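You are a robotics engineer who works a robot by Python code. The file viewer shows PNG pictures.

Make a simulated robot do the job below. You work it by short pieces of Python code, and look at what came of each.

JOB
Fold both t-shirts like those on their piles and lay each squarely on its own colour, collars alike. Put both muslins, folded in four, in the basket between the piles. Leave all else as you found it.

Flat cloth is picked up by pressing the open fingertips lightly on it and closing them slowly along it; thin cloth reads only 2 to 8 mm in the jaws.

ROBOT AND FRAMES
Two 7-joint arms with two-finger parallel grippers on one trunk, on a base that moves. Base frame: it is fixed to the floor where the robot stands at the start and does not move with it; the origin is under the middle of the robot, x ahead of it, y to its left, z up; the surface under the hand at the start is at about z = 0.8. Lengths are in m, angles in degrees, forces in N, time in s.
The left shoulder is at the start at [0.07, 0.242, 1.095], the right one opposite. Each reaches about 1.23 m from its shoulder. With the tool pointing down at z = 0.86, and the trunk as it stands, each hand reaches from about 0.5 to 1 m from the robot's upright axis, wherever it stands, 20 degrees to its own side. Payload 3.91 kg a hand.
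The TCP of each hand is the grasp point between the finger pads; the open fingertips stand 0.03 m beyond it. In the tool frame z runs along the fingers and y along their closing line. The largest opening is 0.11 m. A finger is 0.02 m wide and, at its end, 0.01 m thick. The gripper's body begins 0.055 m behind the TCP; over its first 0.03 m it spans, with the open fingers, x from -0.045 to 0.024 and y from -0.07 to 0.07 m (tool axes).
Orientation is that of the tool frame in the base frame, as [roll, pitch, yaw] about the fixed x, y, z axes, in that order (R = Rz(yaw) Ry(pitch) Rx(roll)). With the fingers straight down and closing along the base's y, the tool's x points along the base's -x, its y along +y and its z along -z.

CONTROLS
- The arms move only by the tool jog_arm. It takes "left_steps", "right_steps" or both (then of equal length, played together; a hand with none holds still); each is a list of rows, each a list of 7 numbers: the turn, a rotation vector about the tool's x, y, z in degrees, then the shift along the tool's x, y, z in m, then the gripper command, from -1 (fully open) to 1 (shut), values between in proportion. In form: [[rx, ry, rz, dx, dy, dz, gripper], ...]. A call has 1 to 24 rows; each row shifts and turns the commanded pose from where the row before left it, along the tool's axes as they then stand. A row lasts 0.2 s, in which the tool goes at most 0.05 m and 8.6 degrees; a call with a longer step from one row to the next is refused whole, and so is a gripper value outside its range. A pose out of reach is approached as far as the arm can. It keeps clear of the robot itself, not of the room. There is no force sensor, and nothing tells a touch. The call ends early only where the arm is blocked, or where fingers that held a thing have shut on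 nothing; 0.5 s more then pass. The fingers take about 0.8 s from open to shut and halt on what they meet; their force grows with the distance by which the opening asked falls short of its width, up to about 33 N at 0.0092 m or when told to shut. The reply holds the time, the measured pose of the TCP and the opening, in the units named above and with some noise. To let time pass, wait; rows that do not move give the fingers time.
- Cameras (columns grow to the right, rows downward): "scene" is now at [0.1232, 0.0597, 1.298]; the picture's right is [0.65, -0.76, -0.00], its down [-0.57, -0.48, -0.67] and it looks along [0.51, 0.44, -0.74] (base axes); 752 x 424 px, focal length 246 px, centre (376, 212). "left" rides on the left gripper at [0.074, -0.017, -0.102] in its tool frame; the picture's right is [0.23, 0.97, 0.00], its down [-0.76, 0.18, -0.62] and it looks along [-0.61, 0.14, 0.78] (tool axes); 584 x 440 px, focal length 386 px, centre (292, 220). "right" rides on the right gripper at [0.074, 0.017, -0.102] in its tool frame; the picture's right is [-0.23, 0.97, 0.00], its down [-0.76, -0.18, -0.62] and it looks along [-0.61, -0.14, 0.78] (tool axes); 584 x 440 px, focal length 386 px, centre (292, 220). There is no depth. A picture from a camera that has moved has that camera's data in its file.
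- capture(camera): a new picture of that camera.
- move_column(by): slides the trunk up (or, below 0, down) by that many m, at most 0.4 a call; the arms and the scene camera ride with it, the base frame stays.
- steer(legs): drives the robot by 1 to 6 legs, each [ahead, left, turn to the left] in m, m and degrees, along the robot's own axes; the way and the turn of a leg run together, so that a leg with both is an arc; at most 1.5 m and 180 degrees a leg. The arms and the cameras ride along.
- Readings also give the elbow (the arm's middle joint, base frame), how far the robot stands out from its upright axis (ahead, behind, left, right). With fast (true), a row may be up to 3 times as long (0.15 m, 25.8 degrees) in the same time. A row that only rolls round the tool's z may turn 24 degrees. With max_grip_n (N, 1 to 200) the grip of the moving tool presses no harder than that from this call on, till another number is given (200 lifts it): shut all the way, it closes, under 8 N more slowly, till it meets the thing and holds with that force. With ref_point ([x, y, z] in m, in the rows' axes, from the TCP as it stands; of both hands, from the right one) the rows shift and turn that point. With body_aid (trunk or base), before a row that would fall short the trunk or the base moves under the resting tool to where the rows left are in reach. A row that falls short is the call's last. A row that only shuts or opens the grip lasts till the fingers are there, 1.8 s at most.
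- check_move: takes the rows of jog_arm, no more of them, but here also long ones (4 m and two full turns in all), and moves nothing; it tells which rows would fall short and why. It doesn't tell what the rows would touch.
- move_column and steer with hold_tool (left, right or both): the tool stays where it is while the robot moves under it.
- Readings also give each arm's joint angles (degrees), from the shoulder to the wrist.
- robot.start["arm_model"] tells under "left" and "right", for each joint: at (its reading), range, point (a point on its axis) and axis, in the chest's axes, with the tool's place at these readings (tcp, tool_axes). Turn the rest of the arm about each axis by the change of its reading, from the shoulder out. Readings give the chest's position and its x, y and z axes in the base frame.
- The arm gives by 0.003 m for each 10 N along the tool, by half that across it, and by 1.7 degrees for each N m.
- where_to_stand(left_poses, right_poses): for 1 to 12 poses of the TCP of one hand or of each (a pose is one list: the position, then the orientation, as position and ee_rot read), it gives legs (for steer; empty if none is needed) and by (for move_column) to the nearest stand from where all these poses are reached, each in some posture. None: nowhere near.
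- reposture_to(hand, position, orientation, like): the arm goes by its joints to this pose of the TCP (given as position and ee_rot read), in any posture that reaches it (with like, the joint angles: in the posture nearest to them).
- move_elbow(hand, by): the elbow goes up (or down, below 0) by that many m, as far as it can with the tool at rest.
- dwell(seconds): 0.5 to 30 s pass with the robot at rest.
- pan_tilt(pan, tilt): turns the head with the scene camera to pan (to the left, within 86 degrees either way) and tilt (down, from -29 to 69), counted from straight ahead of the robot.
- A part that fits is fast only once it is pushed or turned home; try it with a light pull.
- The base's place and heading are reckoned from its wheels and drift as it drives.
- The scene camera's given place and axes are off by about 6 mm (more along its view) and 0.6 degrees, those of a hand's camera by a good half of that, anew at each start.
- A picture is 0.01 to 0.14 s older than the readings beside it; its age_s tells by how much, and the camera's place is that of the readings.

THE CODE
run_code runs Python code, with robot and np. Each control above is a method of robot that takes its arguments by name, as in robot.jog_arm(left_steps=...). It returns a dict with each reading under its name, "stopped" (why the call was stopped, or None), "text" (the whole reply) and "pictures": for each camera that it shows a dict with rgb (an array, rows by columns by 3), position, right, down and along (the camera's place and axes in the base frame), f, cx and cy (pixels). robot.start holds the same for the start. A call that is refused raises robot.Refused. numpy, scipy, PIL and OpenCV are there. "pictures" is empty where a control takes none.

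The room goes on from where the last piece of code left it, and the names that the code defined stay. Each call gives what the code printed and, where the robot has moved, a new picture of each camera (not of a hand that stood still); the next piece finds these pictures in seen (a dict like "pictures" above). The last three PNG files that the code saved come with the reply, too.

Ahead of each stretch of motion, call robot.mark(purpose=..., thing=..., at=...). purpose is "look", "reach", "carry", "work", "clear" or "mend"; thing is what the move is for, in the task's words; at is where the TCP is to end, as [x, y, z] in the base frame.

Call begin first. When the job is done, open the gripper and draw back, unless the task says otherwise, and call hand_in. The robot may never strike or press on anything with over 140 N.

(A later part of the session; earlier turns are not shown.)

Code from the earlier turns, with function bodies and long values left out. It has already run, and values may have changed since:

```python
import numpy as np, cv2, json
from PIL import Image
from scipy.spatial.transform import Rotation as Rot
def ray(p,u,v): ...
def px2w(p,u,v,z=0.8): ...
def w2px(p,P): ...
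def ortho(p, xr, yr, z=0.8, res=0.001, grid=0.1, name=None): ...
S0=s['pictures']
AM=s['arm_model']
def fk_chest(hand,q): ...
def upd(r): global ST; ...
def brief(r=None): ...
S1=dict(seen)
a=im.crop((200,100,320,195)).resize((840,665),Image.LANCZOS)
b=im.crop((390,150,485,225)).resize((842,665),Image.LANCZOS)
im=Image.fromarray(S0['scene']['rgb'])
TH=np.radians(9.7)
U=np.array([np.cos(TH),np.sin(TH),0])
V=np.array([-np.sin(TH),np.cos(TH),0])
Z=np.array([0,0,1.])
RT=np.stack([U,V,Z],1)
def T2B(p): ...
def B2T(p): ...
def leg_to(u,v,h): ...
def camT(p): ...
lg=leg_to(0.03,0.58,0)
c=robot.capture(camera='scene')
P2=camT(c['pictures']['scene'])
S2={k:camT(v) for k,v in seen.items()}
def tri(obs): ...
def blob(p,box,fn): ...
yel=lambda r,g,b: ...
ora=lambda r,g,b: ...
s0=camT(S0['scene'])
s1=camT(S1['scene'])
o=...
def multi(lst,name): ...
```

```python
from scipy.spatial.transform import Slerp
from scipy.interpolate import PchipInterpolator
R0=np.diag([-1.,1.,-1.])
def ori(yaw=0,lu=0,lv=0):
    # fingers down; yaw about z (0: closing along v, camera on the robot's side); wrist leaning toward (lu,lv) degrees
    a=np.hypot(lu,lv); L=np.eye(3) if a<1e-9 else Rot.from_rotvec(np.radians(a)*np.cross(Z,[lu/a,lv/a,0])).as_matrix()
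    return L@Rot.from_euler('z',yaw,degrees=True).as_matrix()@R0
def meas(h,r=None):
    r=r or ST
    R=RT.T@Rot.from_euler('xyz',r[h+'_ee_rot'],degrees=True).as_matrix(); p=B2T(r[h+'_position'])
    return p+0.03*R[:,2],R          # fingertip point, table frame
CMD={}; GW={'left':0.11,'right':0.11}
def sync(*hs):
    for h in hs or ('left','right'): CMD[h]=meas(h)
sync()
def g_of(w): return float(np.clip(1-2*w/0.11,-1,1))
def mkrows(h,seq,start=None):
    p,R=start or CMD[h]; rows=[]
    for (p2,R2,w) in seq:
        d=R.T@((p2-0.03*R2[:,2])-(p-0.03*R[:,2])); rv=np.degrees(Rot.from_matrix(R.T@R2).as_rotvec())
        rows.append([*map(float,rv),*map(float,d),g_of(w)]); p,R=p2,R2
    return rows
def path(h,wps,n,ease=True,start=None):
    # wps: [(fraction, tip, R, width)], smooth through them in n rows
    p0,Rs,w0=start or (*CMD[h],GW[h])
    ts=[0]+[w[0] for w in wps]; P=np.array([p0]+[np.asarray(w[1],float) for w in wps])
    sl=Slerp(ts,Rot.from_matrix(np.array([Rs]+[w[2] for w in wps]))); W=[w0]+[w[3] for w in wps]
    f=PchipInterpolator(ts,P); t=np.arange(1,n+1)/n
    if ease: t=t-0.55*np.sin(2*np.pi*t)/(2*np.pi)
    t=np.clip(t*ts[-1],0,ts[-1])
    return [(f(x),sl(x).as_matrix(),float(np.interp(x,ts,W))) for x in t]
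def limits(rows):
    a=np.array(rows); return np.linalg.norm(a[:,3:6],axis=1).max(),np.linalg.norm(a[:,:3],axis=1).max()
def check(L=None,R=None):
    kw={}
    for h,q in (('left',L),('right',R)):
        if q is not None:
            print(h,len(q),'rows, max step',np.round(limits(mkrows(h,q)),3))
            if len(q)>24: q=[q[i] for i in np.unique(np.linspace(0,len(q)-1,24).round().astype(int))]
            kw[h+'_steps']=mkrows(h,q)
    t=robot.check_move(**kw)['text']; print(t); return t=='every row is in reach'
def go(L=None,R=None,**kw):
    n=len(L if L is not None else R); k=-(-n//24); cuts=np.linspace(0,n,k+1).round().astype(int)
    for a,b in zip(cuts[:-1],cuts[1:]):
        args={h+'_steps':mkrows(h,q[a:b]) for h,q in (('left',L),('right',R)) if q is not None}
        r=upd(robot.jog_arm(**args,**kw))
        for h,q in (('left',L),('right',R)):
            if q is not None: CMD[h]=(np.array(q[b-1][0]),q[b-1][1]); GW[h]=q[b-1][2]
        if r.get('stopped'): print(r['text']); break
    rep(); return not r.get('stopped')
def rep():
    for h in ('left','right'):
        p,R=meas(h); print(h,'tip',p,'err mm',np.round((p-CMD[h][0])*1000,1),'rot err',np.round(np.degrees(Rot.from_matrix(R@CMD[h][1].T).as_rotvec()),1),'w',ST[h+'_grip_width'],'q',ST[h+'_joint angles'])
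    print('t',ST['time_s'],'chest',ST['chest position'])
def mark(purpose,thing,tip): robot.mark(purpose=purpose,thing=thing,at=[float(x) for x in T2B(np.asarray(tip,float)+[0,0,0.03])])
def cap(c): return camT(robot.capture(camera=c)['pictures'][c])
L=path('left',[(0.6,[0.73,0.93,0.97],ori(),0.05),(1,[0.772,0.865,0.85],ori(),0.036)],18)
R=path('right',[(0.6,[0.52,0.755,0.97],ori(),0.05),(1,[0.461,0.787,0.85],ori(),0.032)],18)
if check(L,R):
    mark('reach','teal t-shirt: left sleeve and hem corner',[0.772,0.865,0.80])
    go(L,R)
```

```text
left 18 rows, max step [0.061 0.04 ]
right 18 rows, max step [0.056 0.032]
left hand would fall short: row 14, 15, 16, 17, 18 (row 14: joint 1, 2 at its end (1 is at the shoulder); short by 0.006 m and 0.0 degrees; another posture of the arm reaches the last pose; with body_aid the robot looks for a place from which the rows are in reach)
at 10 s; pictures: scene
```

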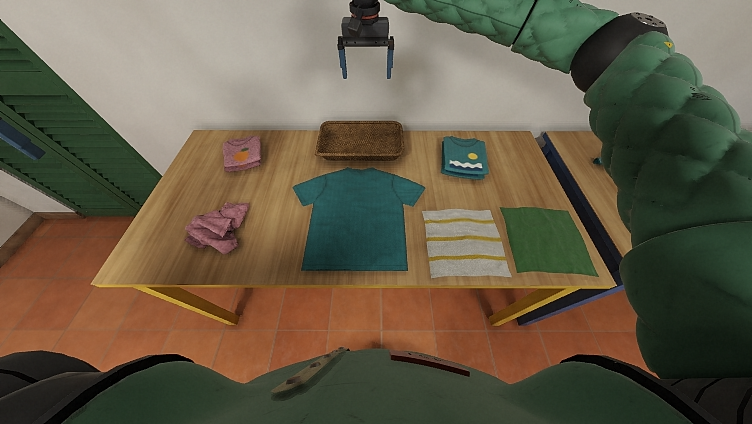

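```python
from scipy.optimize import least_squares
LIM=np.array(AM['left']['range'],float)
def chestT(r=None):
    r=r or ST
    return B2T(r['chest position']), RT.T@np.array(r['chest axes']).T
def fk(h,q,ch=None):
    c,C=ch or chestT(); p,R,pts,axs=fk_chest(h,q); R=C@R
    return c+C@p+0.03*R[:,2],R,pts@C.T+c
NOM=np.array([50,40,-55,80,60,-70,40.])
def ik(h,tip,R,q0=NOM,ch=None,w=0.0006,nom=None):
    nom=NOM if nom is None else nom
    def f(q):
        p,Rr,_=fk(h,q,ch)
        return np.r_[(p-tip)*10,Rot.from_matrix(Rr@R.T).as_rotvec()*3,w*(q-nom)*np.array([1,1,1,.3,1,1,.2])]
    r=least_squares(f,np.clip(q0,LIM[:,0]+3,LIM[:,1]-3),bounds=(LIM[:,0]+2,LIM[:,1]-2))
    return r.x,np.linalg.norm(r.fun[:3])/10,np.degrees(np.linalg.norm(r.fun[3:6])/3)
for h in ('left','right'): print(fk(h,ST[h+'_joint angles'])[0],meas(h)[0])
for h,t,Rr in [('left',[0.772,0.865,0.88],ori()),('left',[0.772,0.61,0.81],ori(lv=-25)),('left',[0.46,0.71,0.80],ori()),('right',[0.461,0.787,0.8],ori()),('right',[0.461,0.68,0.8],ori(lv=-25)),('left',[0.461,0.5,0.8],ori())]:
    q,e,er=ik(h,np.array(t),Rr); print(h,t,q.round(),round(e,4),round(er,2),'elbow',fk(h,q)[2][3])
```

```text
[0.5081 1.2673 1.224 ] [0.516  1.2715 1.2167]
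[0.8573 0.5979 1.1959] [0.8645 0.6017 1.1887]
left [0.772, 0.865, 0.88] [ 50.  48. -62. 101.  64. -91.  45.] 0.0 0.0 elbow [0.3975 1.1971 1.1097]
left [0.772, 0.61, 0.81] [  58.   19.  -81.   86.   49. -108.   64.] 0.0 0.01 elbow [0.5389 0.956  1.0692]
left [0.46, 0.71, 0.8] [ 37.  48. -77. 131.  46. -90.  79.] 0.0 0.0 elbow [0.3346 1.1942 1.0418]
right [0.461, 0.787, 0.8] [ 48.   8. -89. 108.  48. -97.  97.] 0.0 0.01 elbow [0.4934 0.2889 0.9807]
right [0.461, 0.68, 0.8] [ 35.  29. -77. 123.  44. -75.  83.] 0.0 0.0 elbow [0.3781 0.0961 0.9462]
left [0.461, 0.5, 0.8] [ 45.  24. -86. 120.  47. -97.  92.] 0.0 0.01 elbow [0.455  0.9994 0.9849]
at 10 s; pictures: none, as the robot has not moved
```

```python
def pose_b(tip,R):
    Rb=RT@R; return [float(x) for x in T2B(np.asarray(tip,float)-0.03*R[:,2])],[float(x) for x in Rot.from_matrix(Rb).as_euler('xyz',degrees=True)]
def repost(h,tip,R,like):
    p,o=pose_b(tip,R); upd(robot.reposture_to(hand=h,position=p,orientation=o,like=[float(x) for x in like])); CMD[h]=(np.array(tip,float),R); rep()
mark('reach','teal t-shirt: left sleeve and hem corner',[0.772,0.865,0.80])
q,_,_=ik('left',np.array([0.76,0.88,0.95]),ori(),nom=np.array([60,45,-70,90,75,-85,45.])); print(q)
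repost('left',[0.76,0.88,0.95],ori(),q)
sync()
L=path('left',[(1,[0.772,0.865,0.85],ori(),0.036)],21)
R=path('right',[(0.6,[0.54,0.745,0.97],ori(),0.05),(1,[0.461,0.787,0.85],ori(),0.032)],21)
if check(L,R): go(L,R)
```

```text
[ 60.8434  53.9611 -70.9604 105.1763  72.5613 -89.4585  48.52  ]
left tip [0.7603 0.8797 0.9503] err mm [ 0.3 -0.3  0.3] rot err [-0.2  0.  -0. ] w 0.11 q [59.6, 54.4, -68.8, 106.9, 72.0, -90.6, 49.1]
right tip [0.8645 0.6017 1.1887] err mm [0. 0. 0.] rot err [0. 0. 0.] w 0.11 q [90.3, 21.3, -82.4, 86.5, 89.3, -97.5, 65.1]
t 18.6 chest [-0.0615, 0.5717, 1.3434]
left 21 rows, max step [0.008 0.015]
right 21 rows, max step [0.046 0.027]
every row is in reach
left tip [0.7716 0.8652 0.8497] err mm [-0.4  0.2 -0.3] rot err [ 0.1  0.1 -0.1] w 0.0359 q [54.6, 50.1, -71.2, 100.5, 66.2, -84.9, 47.7]
right tip [0.46   0.7861 0.8512] err mm [-1.  -0.9  1.2] rot err [ 0.2 -0.1 -0.2] w 0.0308 q [67.3, 6.4, -102.2, 113.0, 62.7, -85.9, 110.2]
t 24.2 chest [-0.0635, 0.5729, 1.3428]
at 24 s; pictures: scene, right, left
```

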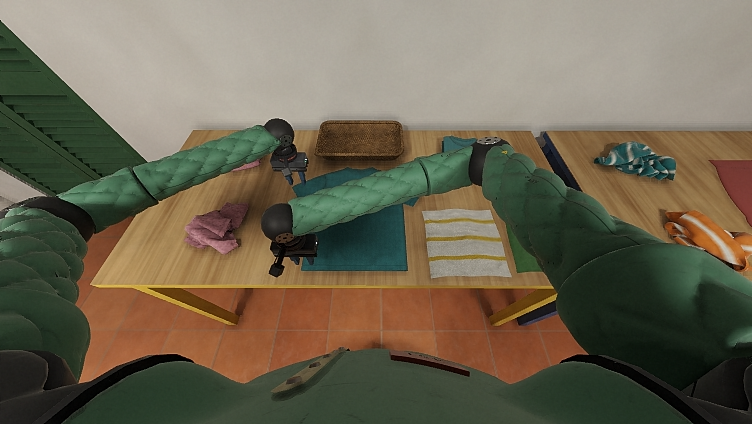

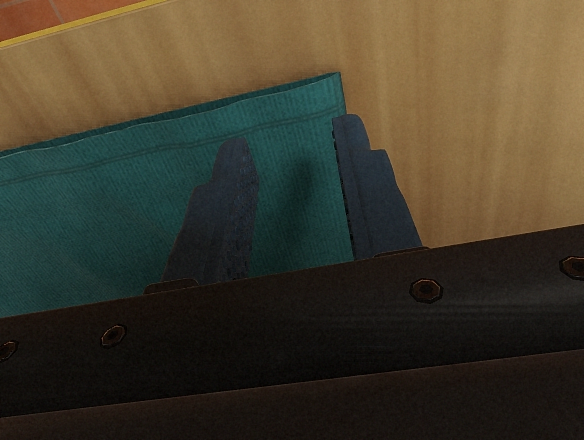

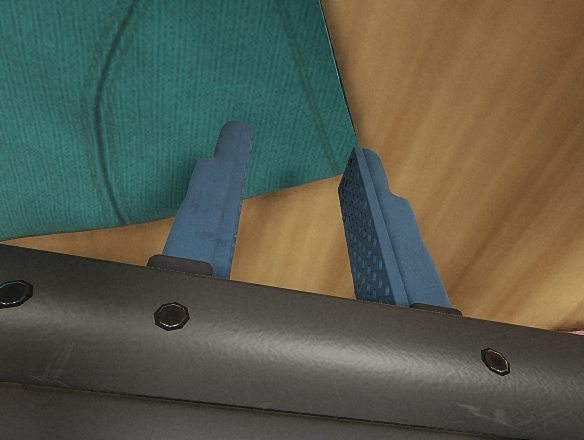

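```python
def SEEN(c): return camT(seen[c])
def bright(a,g=0.7): return (255*(a/255.)**g).astype(np.uint8)
def ov(p,c,half,z=0.803,res=None,feet=(),grid=0.02,pts=(),g=0.75):
    hu,hv=(half,half) if np.isscalar(half) else half
    res=res or max(hu,hv)*2/700; xr=(c[0]-hu,c[0]+hu); yr=(c[1]-hv,c[1]+hv)
    q=dict(p); q['rgb']=bright(p['rgb'],g)
    o=ortho(q,xr,yr,z=z,res=res,grid=grid)
    to=lambda P:(int((yr[1]-P[1])/res),int((xr[1]-P[0])/res))
    for (tip,R,w) in feet:
        for sg in (1,-1):
            P=[np.asarray(tip)+R[:,0]*a+R[:,1]*sg*(w/2+b) for a,b in ((-.01,0),(.01,0),(.01,.01),(-.01,.01))]
            cv2.polylines(o,[np.array([to(x) for x in P])],True,(255,0,0),1)
    for P in pts: cv2.circle(o,to(P),4,(255,0,255),-1)
    return o
multi([ov(SEEN('left'),(0.772,0.865),0.09,feet=[(*CMD['left'],0.036)]),ov(SEEN('right'),(0.47,0.787),0.09,feet=[(*CMD['right'],0.032)])],'a.png')
```

```text
at 24 s; pictures: a.png
```

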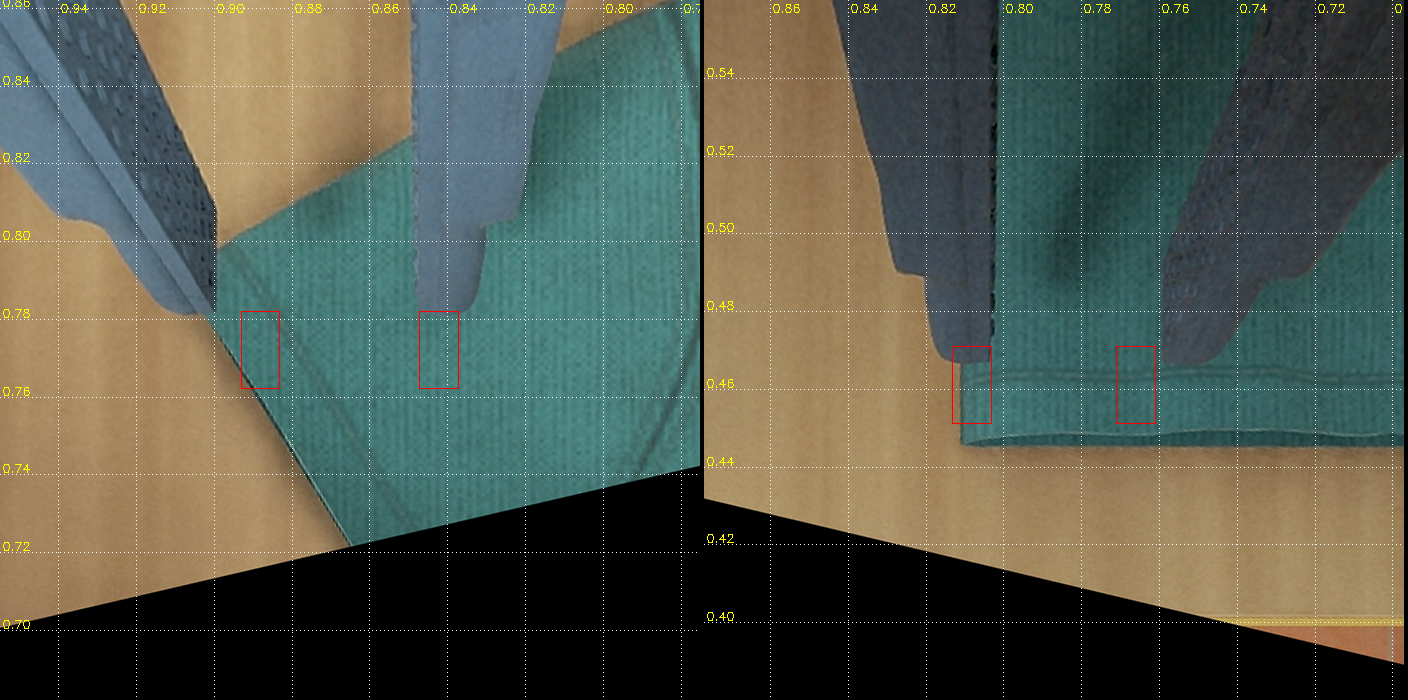

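```python
L=path('left',[(0.6,[0.782,0.877,0.812],ori(),0.036),(1,[0.782,0.877,0.7995],ori(),0.036)],6)
R=path('right',[(0.6,[0.461,0.788,0.812],ori(),0.032),(1,[0.461,0.788,0.7995],ori(),0.032)],6)
go(L,R)
```

```text
left tip [0.7817 0.878  0.8031] err mm [-0.3  1.   3.6] rot err [ 0.2 -0.  -0.1] w 0.0359 q [53.1, 49.1, -72.8, 95.9, 64.8, -81.0, 45.2]
right tip [0.4598 0.7874 0.8025] err mm [-1.2 -0.6  3. ] rot err [ 0.1 -0.1 -0.2] w 0.0308 q [65.0, 6.1, -105.0, 109.6, 59.9, -82.9, 108.9]
t 25.7 chest [-0.0649, 0.5722, 1.3431]
at 26 s; pictures: scene, right, left
```

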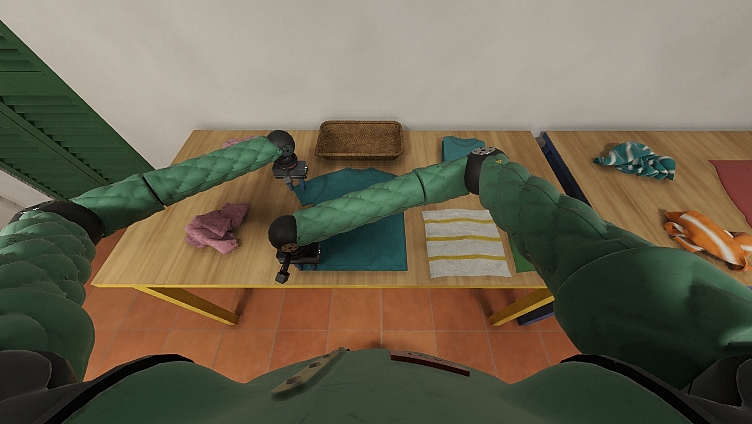

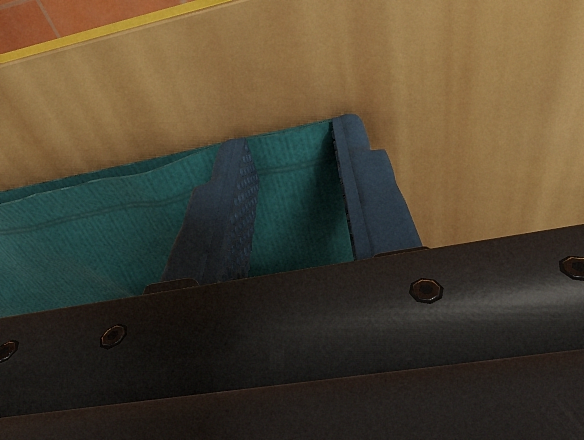

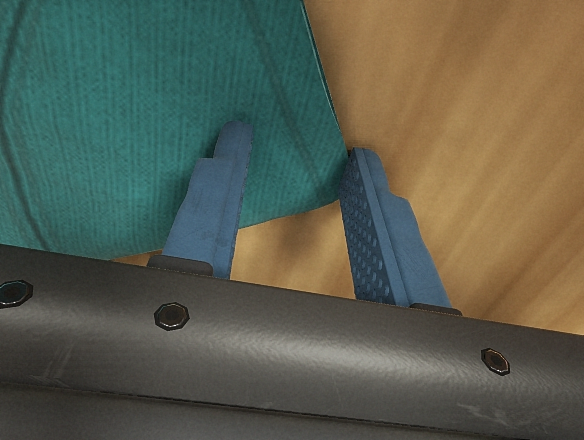

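```python
def pinch_seq(h,shift,n=7,z=None,hold=2):
    p,R=CMD[h]; w=GW[h]; p1=p+np.asarray(shift,float); out=[]
    for i in range(1,n+1):
        q=p+(p1-p)*i/n
        if z is not None: q[2]=z
        out.append((q,R,w*(1-i/n)))
    return out+[out[-1]]*hold
mark('work','teal t-shirt: fold the left side in',[0.782,0.60,0.815])
L=pinch_seq('left',[0,-0.011,0],z=0.801); R=pinch_seq('right',[0,-0.009,0],z=0.8005)
L+=path('left',[(1,[0.782,0.858,0.835],ori(),0)],4,start=L[-1]); R+=path('right',[(1,[0.461,0.775,0.818],ori(),0)],4,start=R[-1])
go(L,R)
```

```text
left tip [0.7815 0.8584 0.8349] err mm [-0.5  0.4 -0.1] rot err [0.2 0.2 0.1] w 0.0027 q [54.5, 48.6, -71.8, 98.3, 65.5, -84.2, 47.4]
right tip [0.4601 0.7741 0.8191] err mm [-0.9 -0.9  1.1] rot err [ 0.1  0.2 -0.2] w 0.0055 q [65.8, 7.6, -104.1, 112.0, 60.8, -84.0, 109.1]
t 28.8 chest [-0.0634, 0.5727, 1.3427]
at 29 s; pictures: scene, right, left
```

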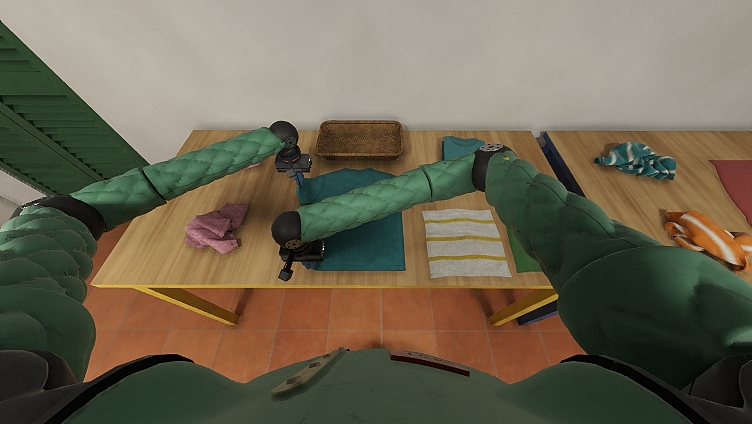

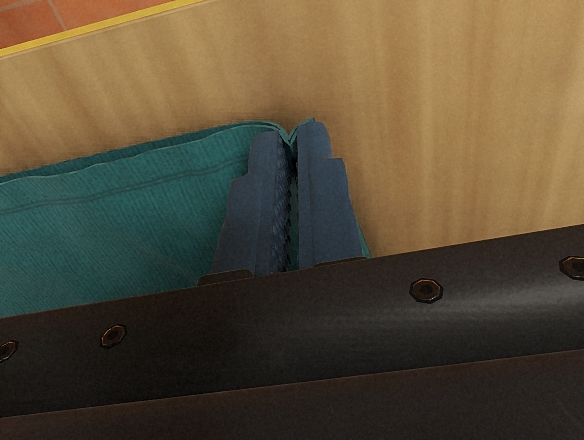

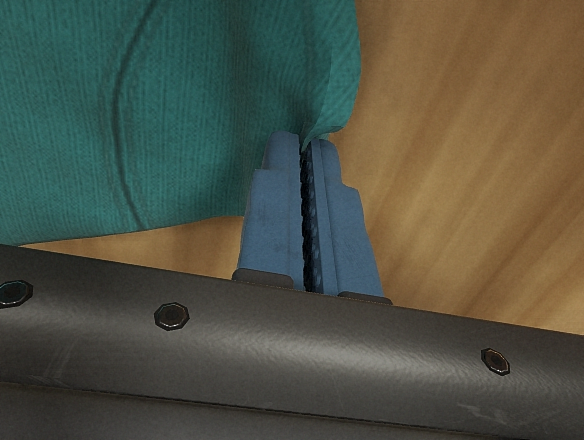

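```python
def sc(n=3):
    ps=[cap('scene') for _ in range(n)]; p=dict(ps[-1]); p['rgb']=np.mean([q['rgb'] for q in ps],0).astype(np.uint8); return p
p=sc()
multi([ov(p,(0.67,0.64),(0.28,0.32),grid=0.05),ov(P2,(0.67,0.64),(0.28,0.32),grid=0.05)],'a.png')
def zoom(p,box,k=3,g=0.7): 
    x0,y0,x1,y1=box; return cv2.resize(bright(p['rgb'][y0:y1,x0:x1],g),None,fx=k,fy=k,interpolation=cv2.INTER_CUBIC)
multi([zoom(seen['left'],(200,20,420,240)),zoom(seen['right'],(180,60,400,280))],'b.png')
```

```text
at 29 s; pictures: a.png, b.png
```

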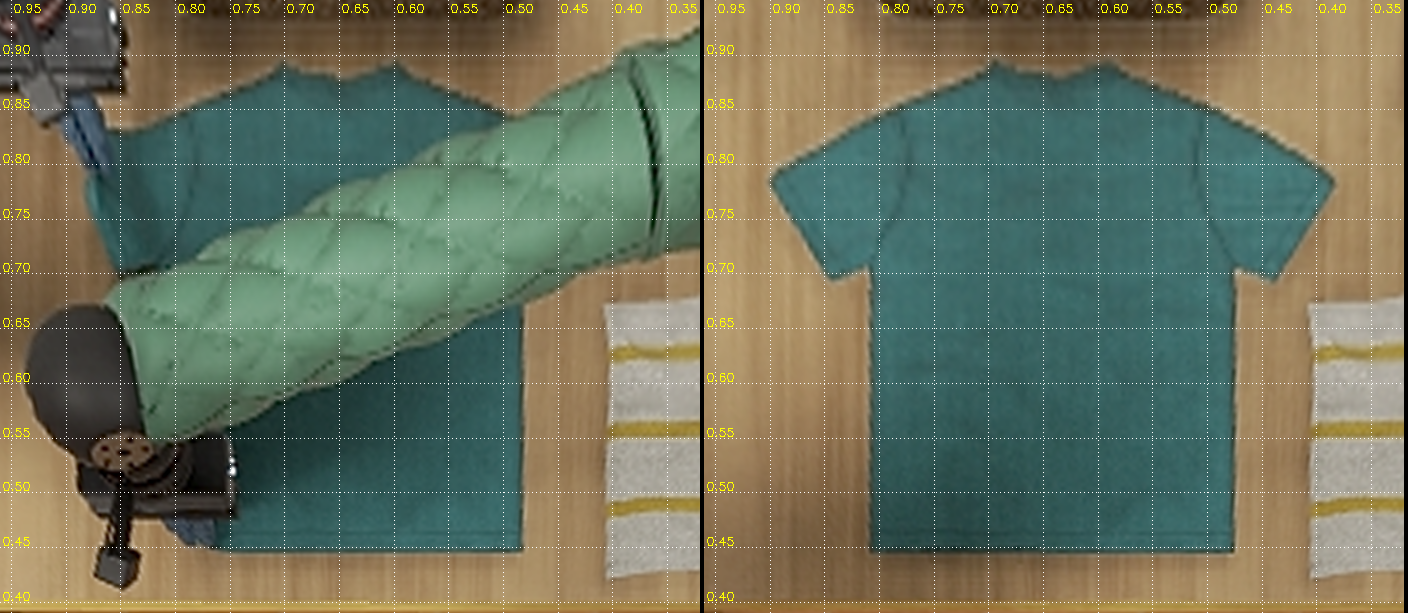

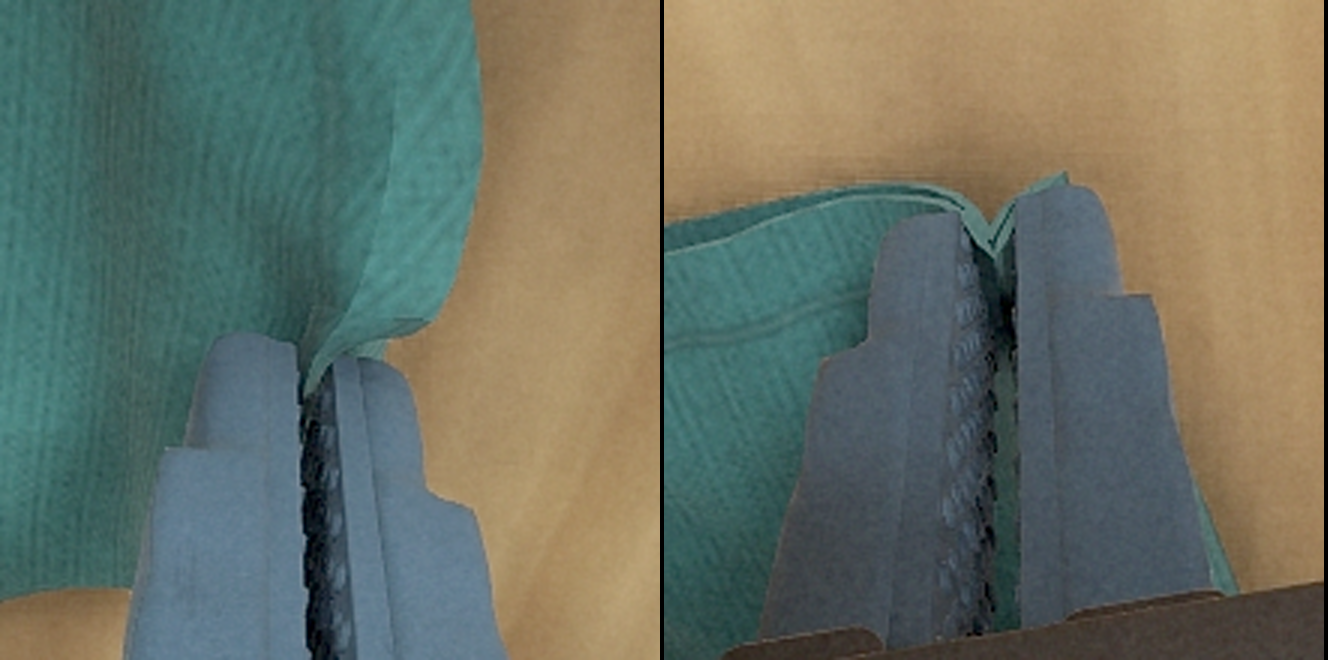

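```python
def arc(h,vf,r0,v_end,z_end,hgt,lean,n,u_end=None,w=0,a0=None):
    # fold about a line along u at v=vf, from the commanded pose
    p,R=CMD[h]; sg=np.sign(p[1]-vf); wps=[]; u1=p[0] if u_end is None else u_end
    r1=abs(v_end-vf); a0=np.arccos(np.clip(abs(p[1]-vf)/r0,0,1)) if a0 is None else a0
    for f in (0.2,0.4,0.6,0.8,1.0):
        a=a0+(np.pi-a0)*f; rr=r0 if a<np.pi/2 else r1
        z=0.802+(z_end-0.802)*a/np.pi+hgt*np.sin(a)
        wps.append((f,[p[0]+(u1-p[0])*f,vf+sg*rr*np.cos(a),z],ori(lv=-sg*lean*f),w))
    return path(h,wps,n)
L=arc('left',0.733,0.132,0.590,0.816,0.10,25,14); R=arc('right',0.736,0.045,0.681,0.814,0.03,25,14)
for a,b in zip(L,R): print(a[0],b[0])
if check(L,R): go(L,R)
p=sc(); multi([ov(p,(0.67,0.64),(0.28,0.32),grid=0.05)],'a.png')
```

```text
[0.782  0.8527 0.8449] [0.461  0.7727 0.8209]
[0.782  0.8451 0.8563] [0.461  0.7695 0.8243]
[0.782  0.8335 0.8698] [0.461  0.765  0.8281]
[0.782  0.816  0.8837] [0.461  0.7585 0.832 ]
[0.782  0.7888 0.8981] [0.461  0.7493 0.8356]
[0.782  0.7519 0.9077] [0.461  0.7372 0.838 ]
[0.782  0.7094 0.9059] [0.461  0.7221 0.8374]
[0.782  0.6683 0.9006] [0.461  0.7074 0.8358]
[0.782  0.6338 0.8856] [0.461  0.6957 0.8318]
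[0.782  0.6121 0.8669] [0.461  0.6884 0.827 ]
[0.782  0.6012 0.8509] [0.461  0.6847 0.8229]
[0.782  0.5946 0.837 ] [0.461  0.6825 0.8193]
[0.782  0.5913 0.8257] [0.461  0.6814 0.8165]
[0.782 0.59  0.816] [0.461 0.681 0.814]
left 14 rows, max step [0.044 2.735]
right 14 rows, max step [0.017 2.735]
every row is in reach
left tip [0.782  0.5912 0.8147] err mm [ 0.   1.2 -1.3] rot err [0.2 0.2 0.1] w 0.0027 q [63.9, 17.9, -88.9, 85.1, 56.3, -104.6, 68.6]
right tip [0.4598 0.6806 0.8148] err mm [-1.2 -0.4  0.8] rot err [ 0.2 -0.2 -0.3] w 0.0055 q [59.9, 29.1, -102.6, 124.8, 46.6, -59.7, 102.6]
t 32.9 chest [-0.0619, 0.5676, 1.3438]
at 33 s; pictures: scene, right, left, a.png
```

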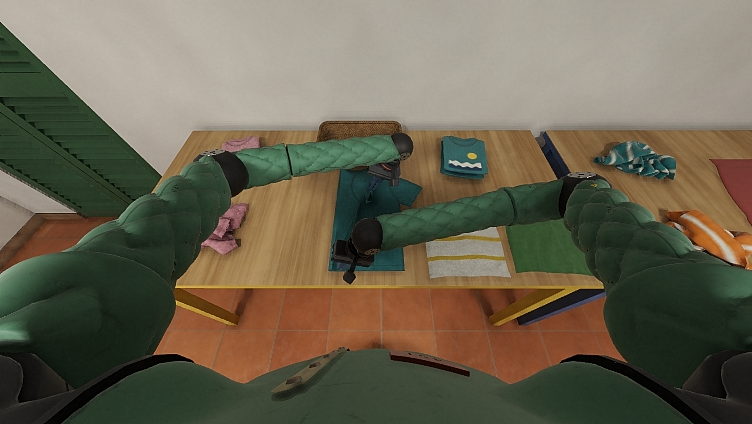

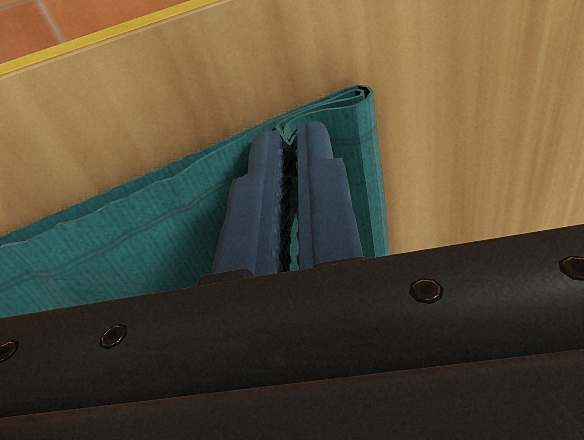

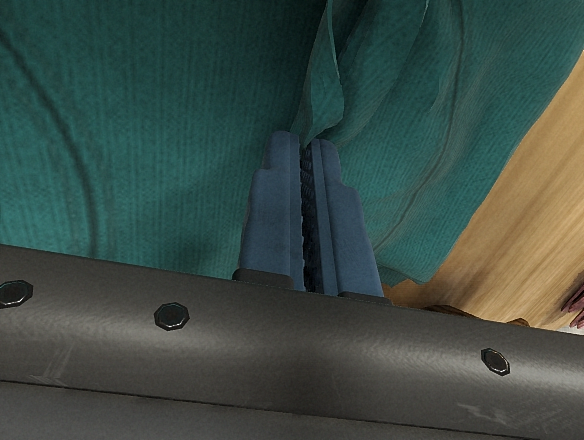

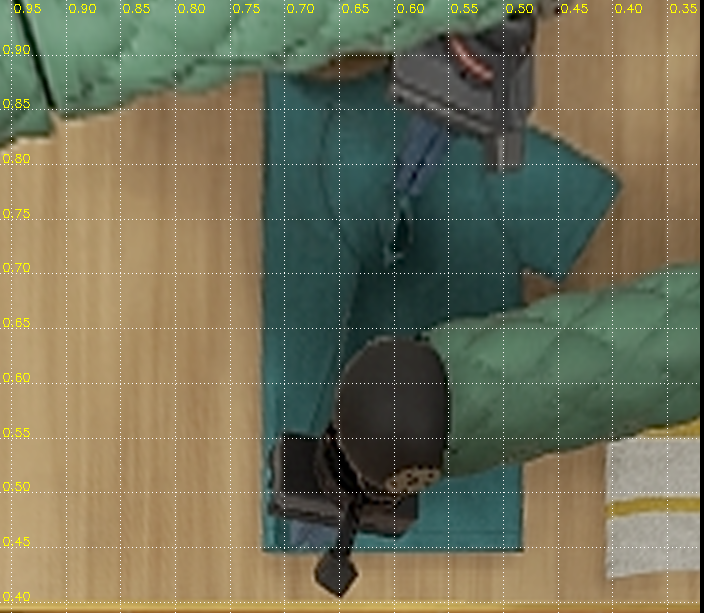

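```python
multi([ov(SEEN('left'),(0.78,0.65),0.13,z=0.808),ov(SEEN('right'),(0.48,0.68),0.08,z=0.806)],'a.png')
multi([zoom(seen['left'],(200,0,460,240)),zoom(seen['right'],(200,50,420,270))],'b.png')
```

```text
at 33 s; pictures: a.png, b.png
```

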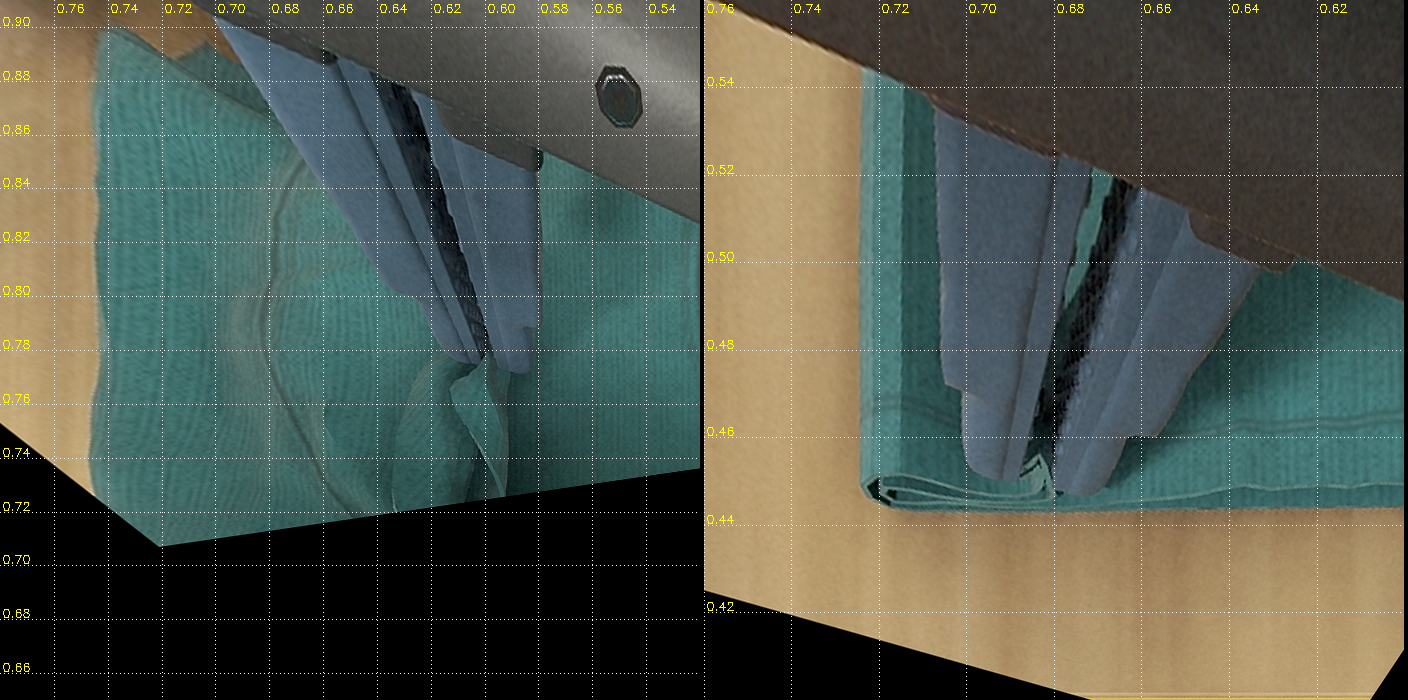

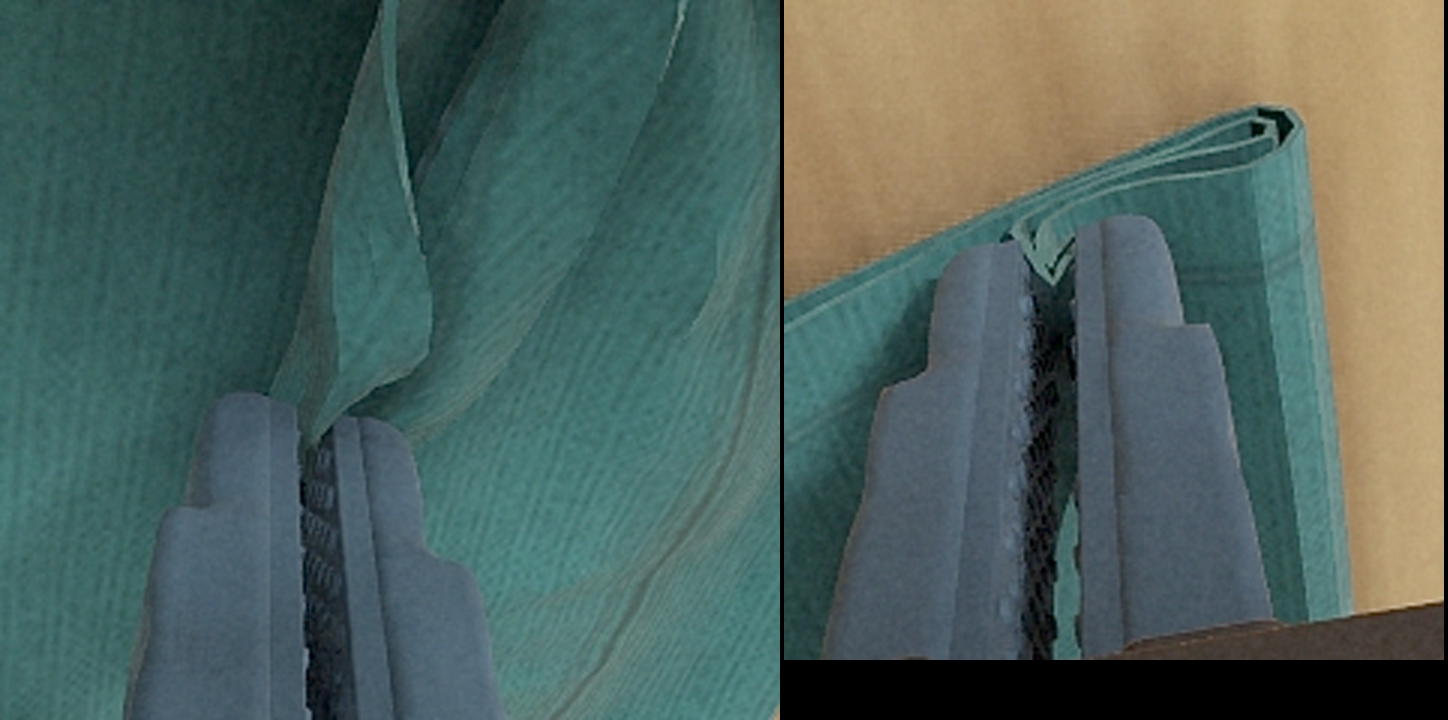

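```python
L=path('left',[(0.5,[0.782,0.608,0.828],ori(lv=-25),0),(1,[0.782,0.616,0.815],ori(lv=-25),0)],6)
R=path('right',[(0.5,[0.461,0.696,0.819],ori(lv=-25),0),(1,[0.461,0.703,0.814],ori(lv=-25),0)],6)
go(L,R)
p=sc(); multi([ov(p,(0.67,0.64),(0.28,0.32),grid=0.05),ov(cap('right'),(0.48,0.68),0.08,z=0.806)],'a.png')
```

```text
left tip [0.782  0.6174 0.8135] err mm [ 0.   1.4 -1.5] rot err [0.2 0.2 0.1] w 0.0027 q [63.6, 20.4, -88.6, 86.7, 55.9, -104.2, 67.8]
right tip [0.4602 0.7023 0.8153] err mm [-0.8 -0.7  1.3] rot err [ 0.2 -0.2 -0.2] w 0.0055 q [59.4, 26.7, -101.9, 123.4, 46.6, -60.7, 103.3]
t 34.6 chest [-0.062, 0.568, 1.3438]
at 36 s; pictures: scene, right, left, a.png
```

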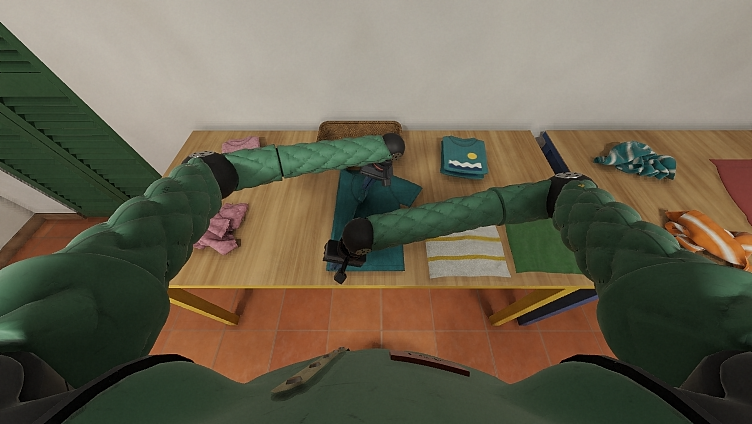

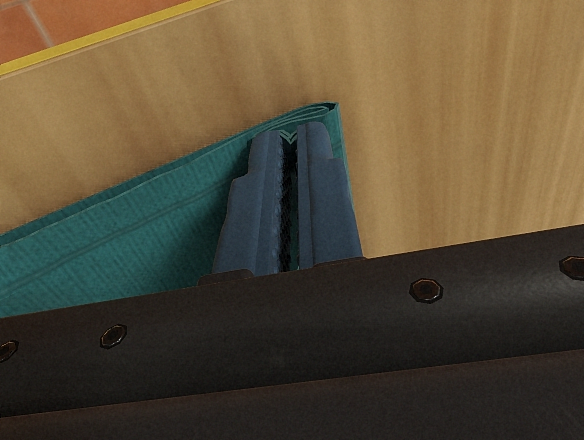

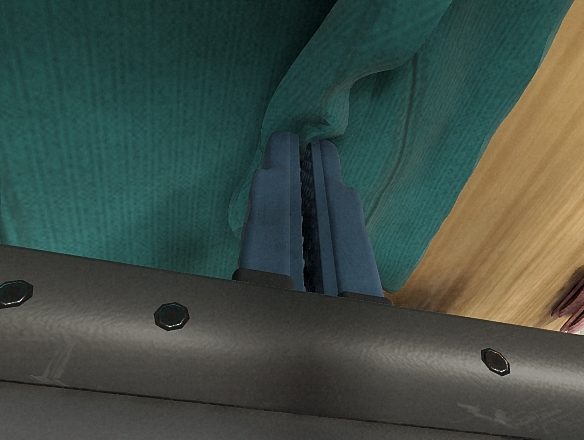

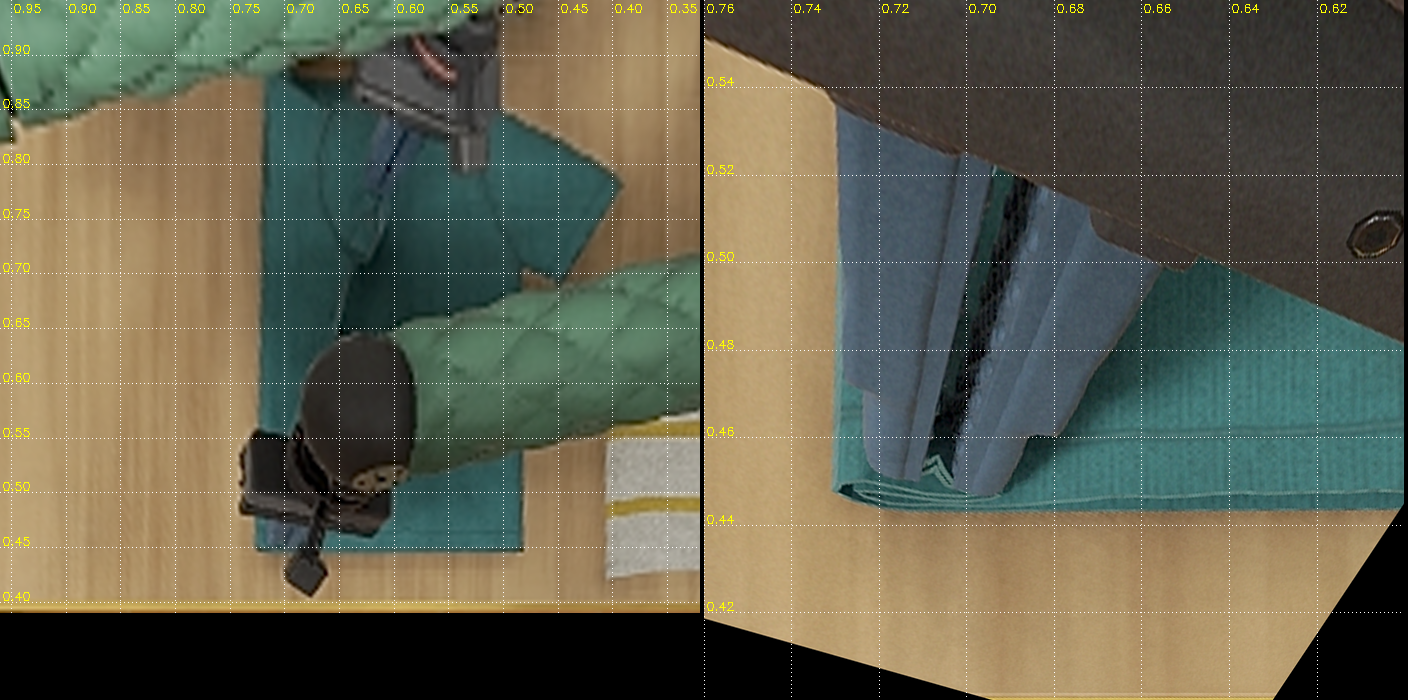

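```python
mark('clear','teal t-shirt: let go of the left side',[0.782,0.54,0.87])
L=path('left',[(0.3,[0.782,0.595,0.817],ori(lv=-25),0),(0.55,[0.782,0.590,0.820],ori(lv=-25),0.03),(0.8,[0.782,0.562,0.83],ori(lv=-20),0.034),(1,[0.782,0.53,0.865],ori(lv=-10),0.036)],12,ease=False)
R=path('right',[(0.3,[0.461,0.697,0.816],ori(lv=-25),0),(0.55,[0.461,0.692,0.819],ori(lv=-25),0.03),(0.8,[0.461,0.664,0.829],ori(lv=-20),0.032),(1,[0.461,0.63,0.865],ori(lv=-10),0.032)],12,ease=False)
go(L,R)
mark('reach','teal t-shirt: right sleeve and hem corner',[0.782,0.42,0.80])
L=path('left',[(0.6,[0.782,0.44,0.875],ori(),0.036),(1,[0.782,0.418,0.85],ori(),0.036)],6)
R=path('right',[(0.6,[0.461,0.53,0.875],ori(),0.032),(1,[0.461,0.507,0.85],ori(),0.032)],6)
if check(L,R): go(L,R)
p=sc(); multi([ov(p,(0.67,0.64),(0.28,0.32),grid=0.05)],'a.png')
multi([ov(cap('left'),(0.78,0.46),0.12,feet=[(*CMD['left'],0.036)]),ov(cap('right'),(0.49,0.56),0.12,feet=[(*CMD['right'],0.032)])],'b.png')
```

```text
left tip [0.7816 0.5308 0.8633] err mm [-0.4  0.8 -1.7] rot err [0.4 0.  0.1] w 0.0363 q [63.0, 18.2, -81.4, 89.1, 60.3, -98.8, 69.1]
right tip [0.4595 0.6293 0.8662] err mm [-1.5 -0.7  1.2] rot err [ 0.1  0.  -0. ] w 0.0304 q [68.0, 28.1, -103.4, 129.5, 56.6, -75.4, 105.5]
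t 39.2 chest [-0.0617, 0.5673, 1.3427]
left 6 rows, max step [0.031 4.041]
right 6 rows, max step [0.034 4.041]
every row is in reach
left tip [0.7815 0.4179 0.8471] err mm [-0.5 -0.1 -2.9] rot err [ 0.1 -0.1  0. ] w 0.0363 q [60.6, 10.5, -79.1, 82.9, 60.2, -90.8, 69.4]
right tip [0.46   0.5061 0.8511] err mm [-1.  -0.9  1.1] rot err [ 0.3 -0.  -0.1] w 0.0304 q [70.4, 38.1, -108.1, 133.3, 57.1, -79.9, 100.8]
t 40.9 chest [-0.0615, 0.5656, 1.3426]
at 41 s; pictures: scene, right, left, a.png, b.png
```

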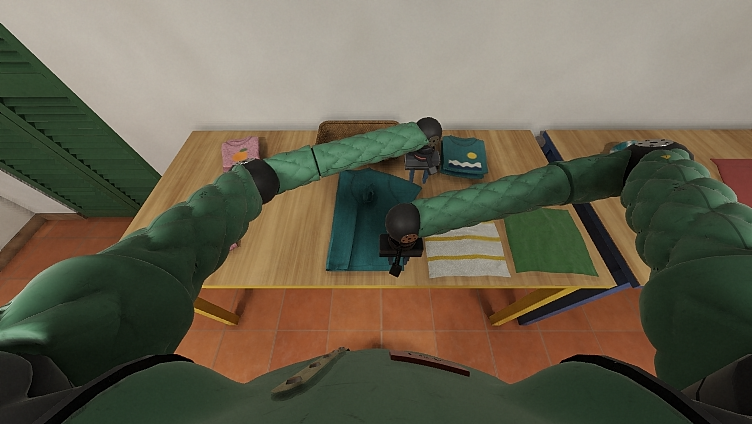

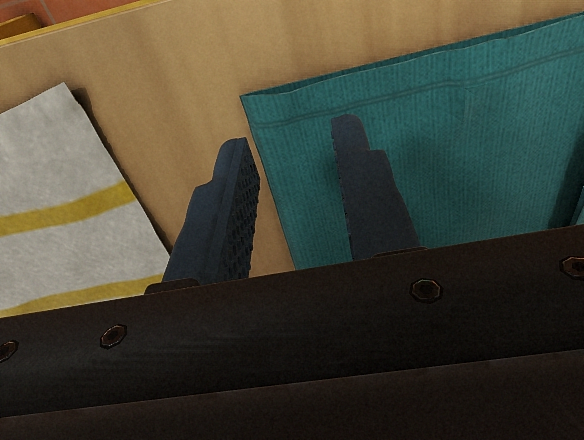

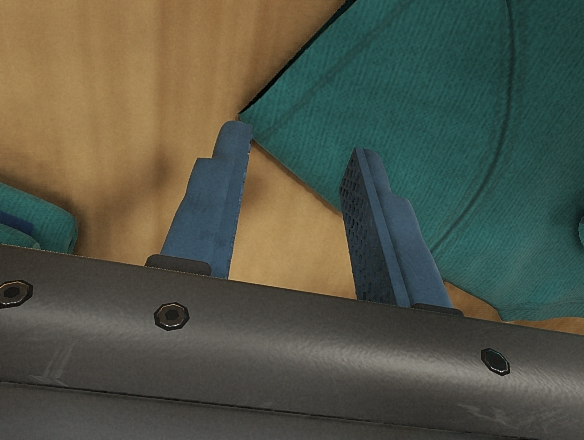

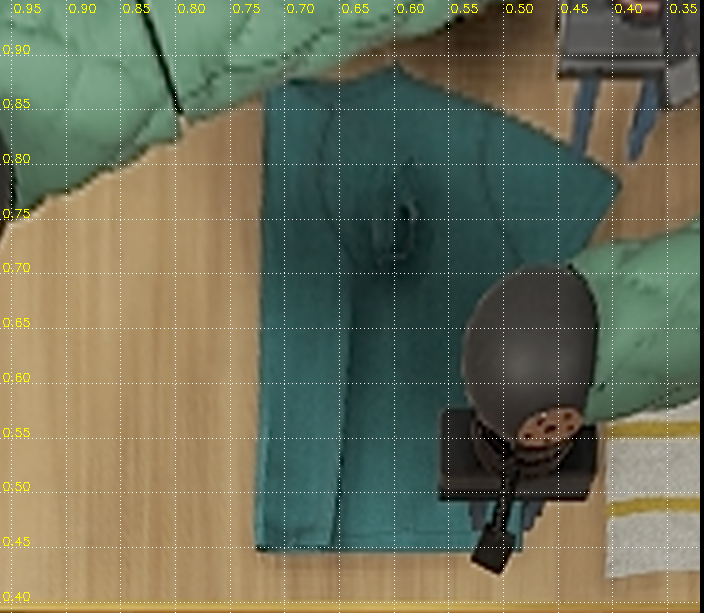

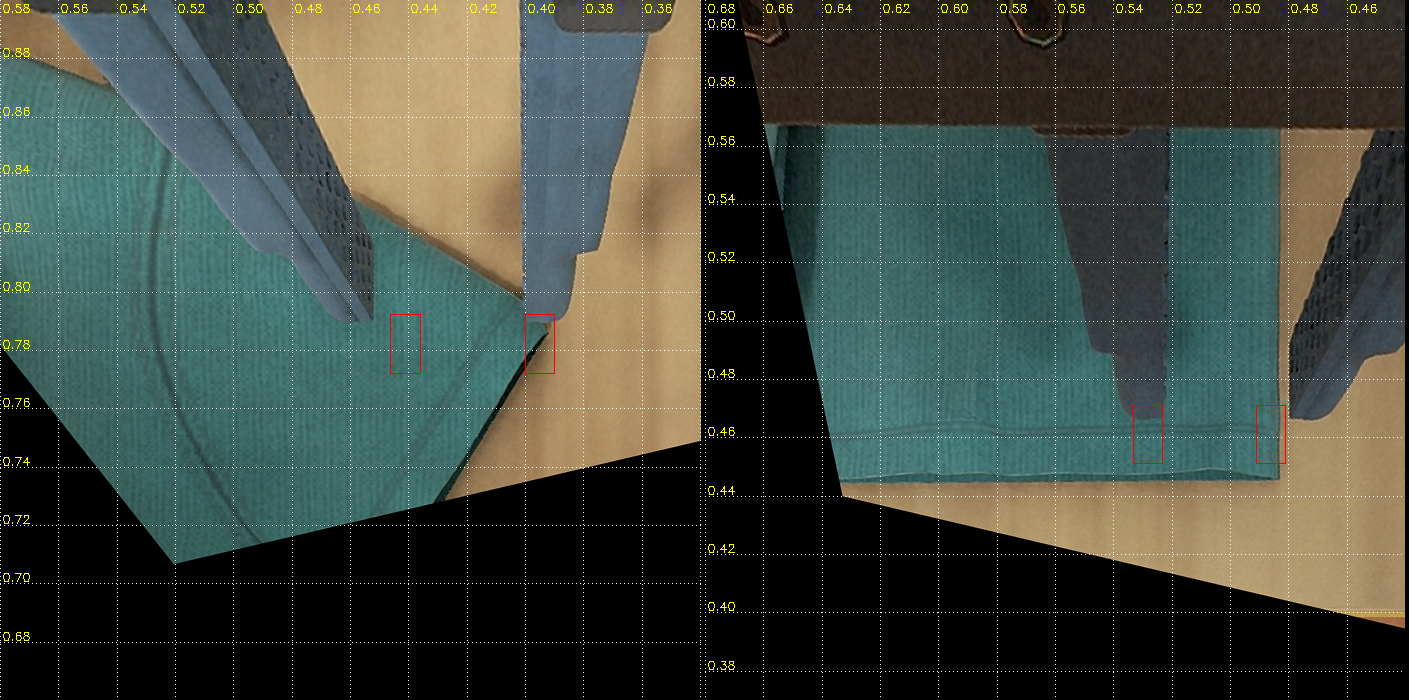

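```python
sync()
L=path('left',[(0.6,[0.783,0.423,0.812],ori(),0.036),(1,[0.783,0.423,0.8005],ori(),0.036)],5)
R=path('right',[(0.6,[0.461,0.506,0.812],ori(),0.032),(1,[0.461,0.506,0.8005],ori(),0.032)],5)
L+=[L[-1]]; R+=[R[-1]]
go(L,R)
mark('work','teal t-shirt: fold the right side in',[0.783,0.652,0.82])
L=pinch_seq('left',[0,0.015,0],z=0.8008); R=pinch_seq('right',[0,0.013,0],z=0.8005)
L+=path('left',[(1,[0.783,0.448,0.835],ori(),0)],4,start=L[-1]); R+=path('right',[(1,[0.461,0.526,0.816],ori(),0)],4,start=R[-1])
go(L,R)
p=sc(); multi([ov(p,(0.67,0.64),(0.28,0.32),grid=0.05)],'a.png')
```

```text
left tip [0.7825 0.4234 0.8031] err mm [-0.5  0.4  2.6] rot err [ 0.1 -0.1  0. ] w 0.0363 q [58.8, 10.4, -80.8, 80.0, 58.8, -87.3, 67.9]
right tip [0.4604 0.5064 0.8026] err mm [-0.6  0.4  2.1] rot err [-0.1  0.1 -0.1] w 0.03 q [67.3, 37.2, -110.2, 129.3, 53.3, -77.5, 99.8]
t 42.2 chest [-0.0627, 0.5657, 1.3444]
left tip [0.7832 0.4479 0.8353] err mm [ 0.2 -0.1  0.3] rot err [ 0. -0. -0.] w 0.0035 q [59.8, 13.3, -79.1, 84.3, 60.1, -89.9, 68.2]
right tip [0.4609 0.5259 0.8157] err mm [-0.1 -0.1 -0.3] rot err [-0.1  0.1  0. ] w 0.0051 q [68.2, 35.0, -109.4, 129.7, 54.8, -78.9, 101.4]
t 45.3 chest [-0.0617, 0.5663, 1.3427]
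at 46 s; pictures: scene, right, left, a.png
```

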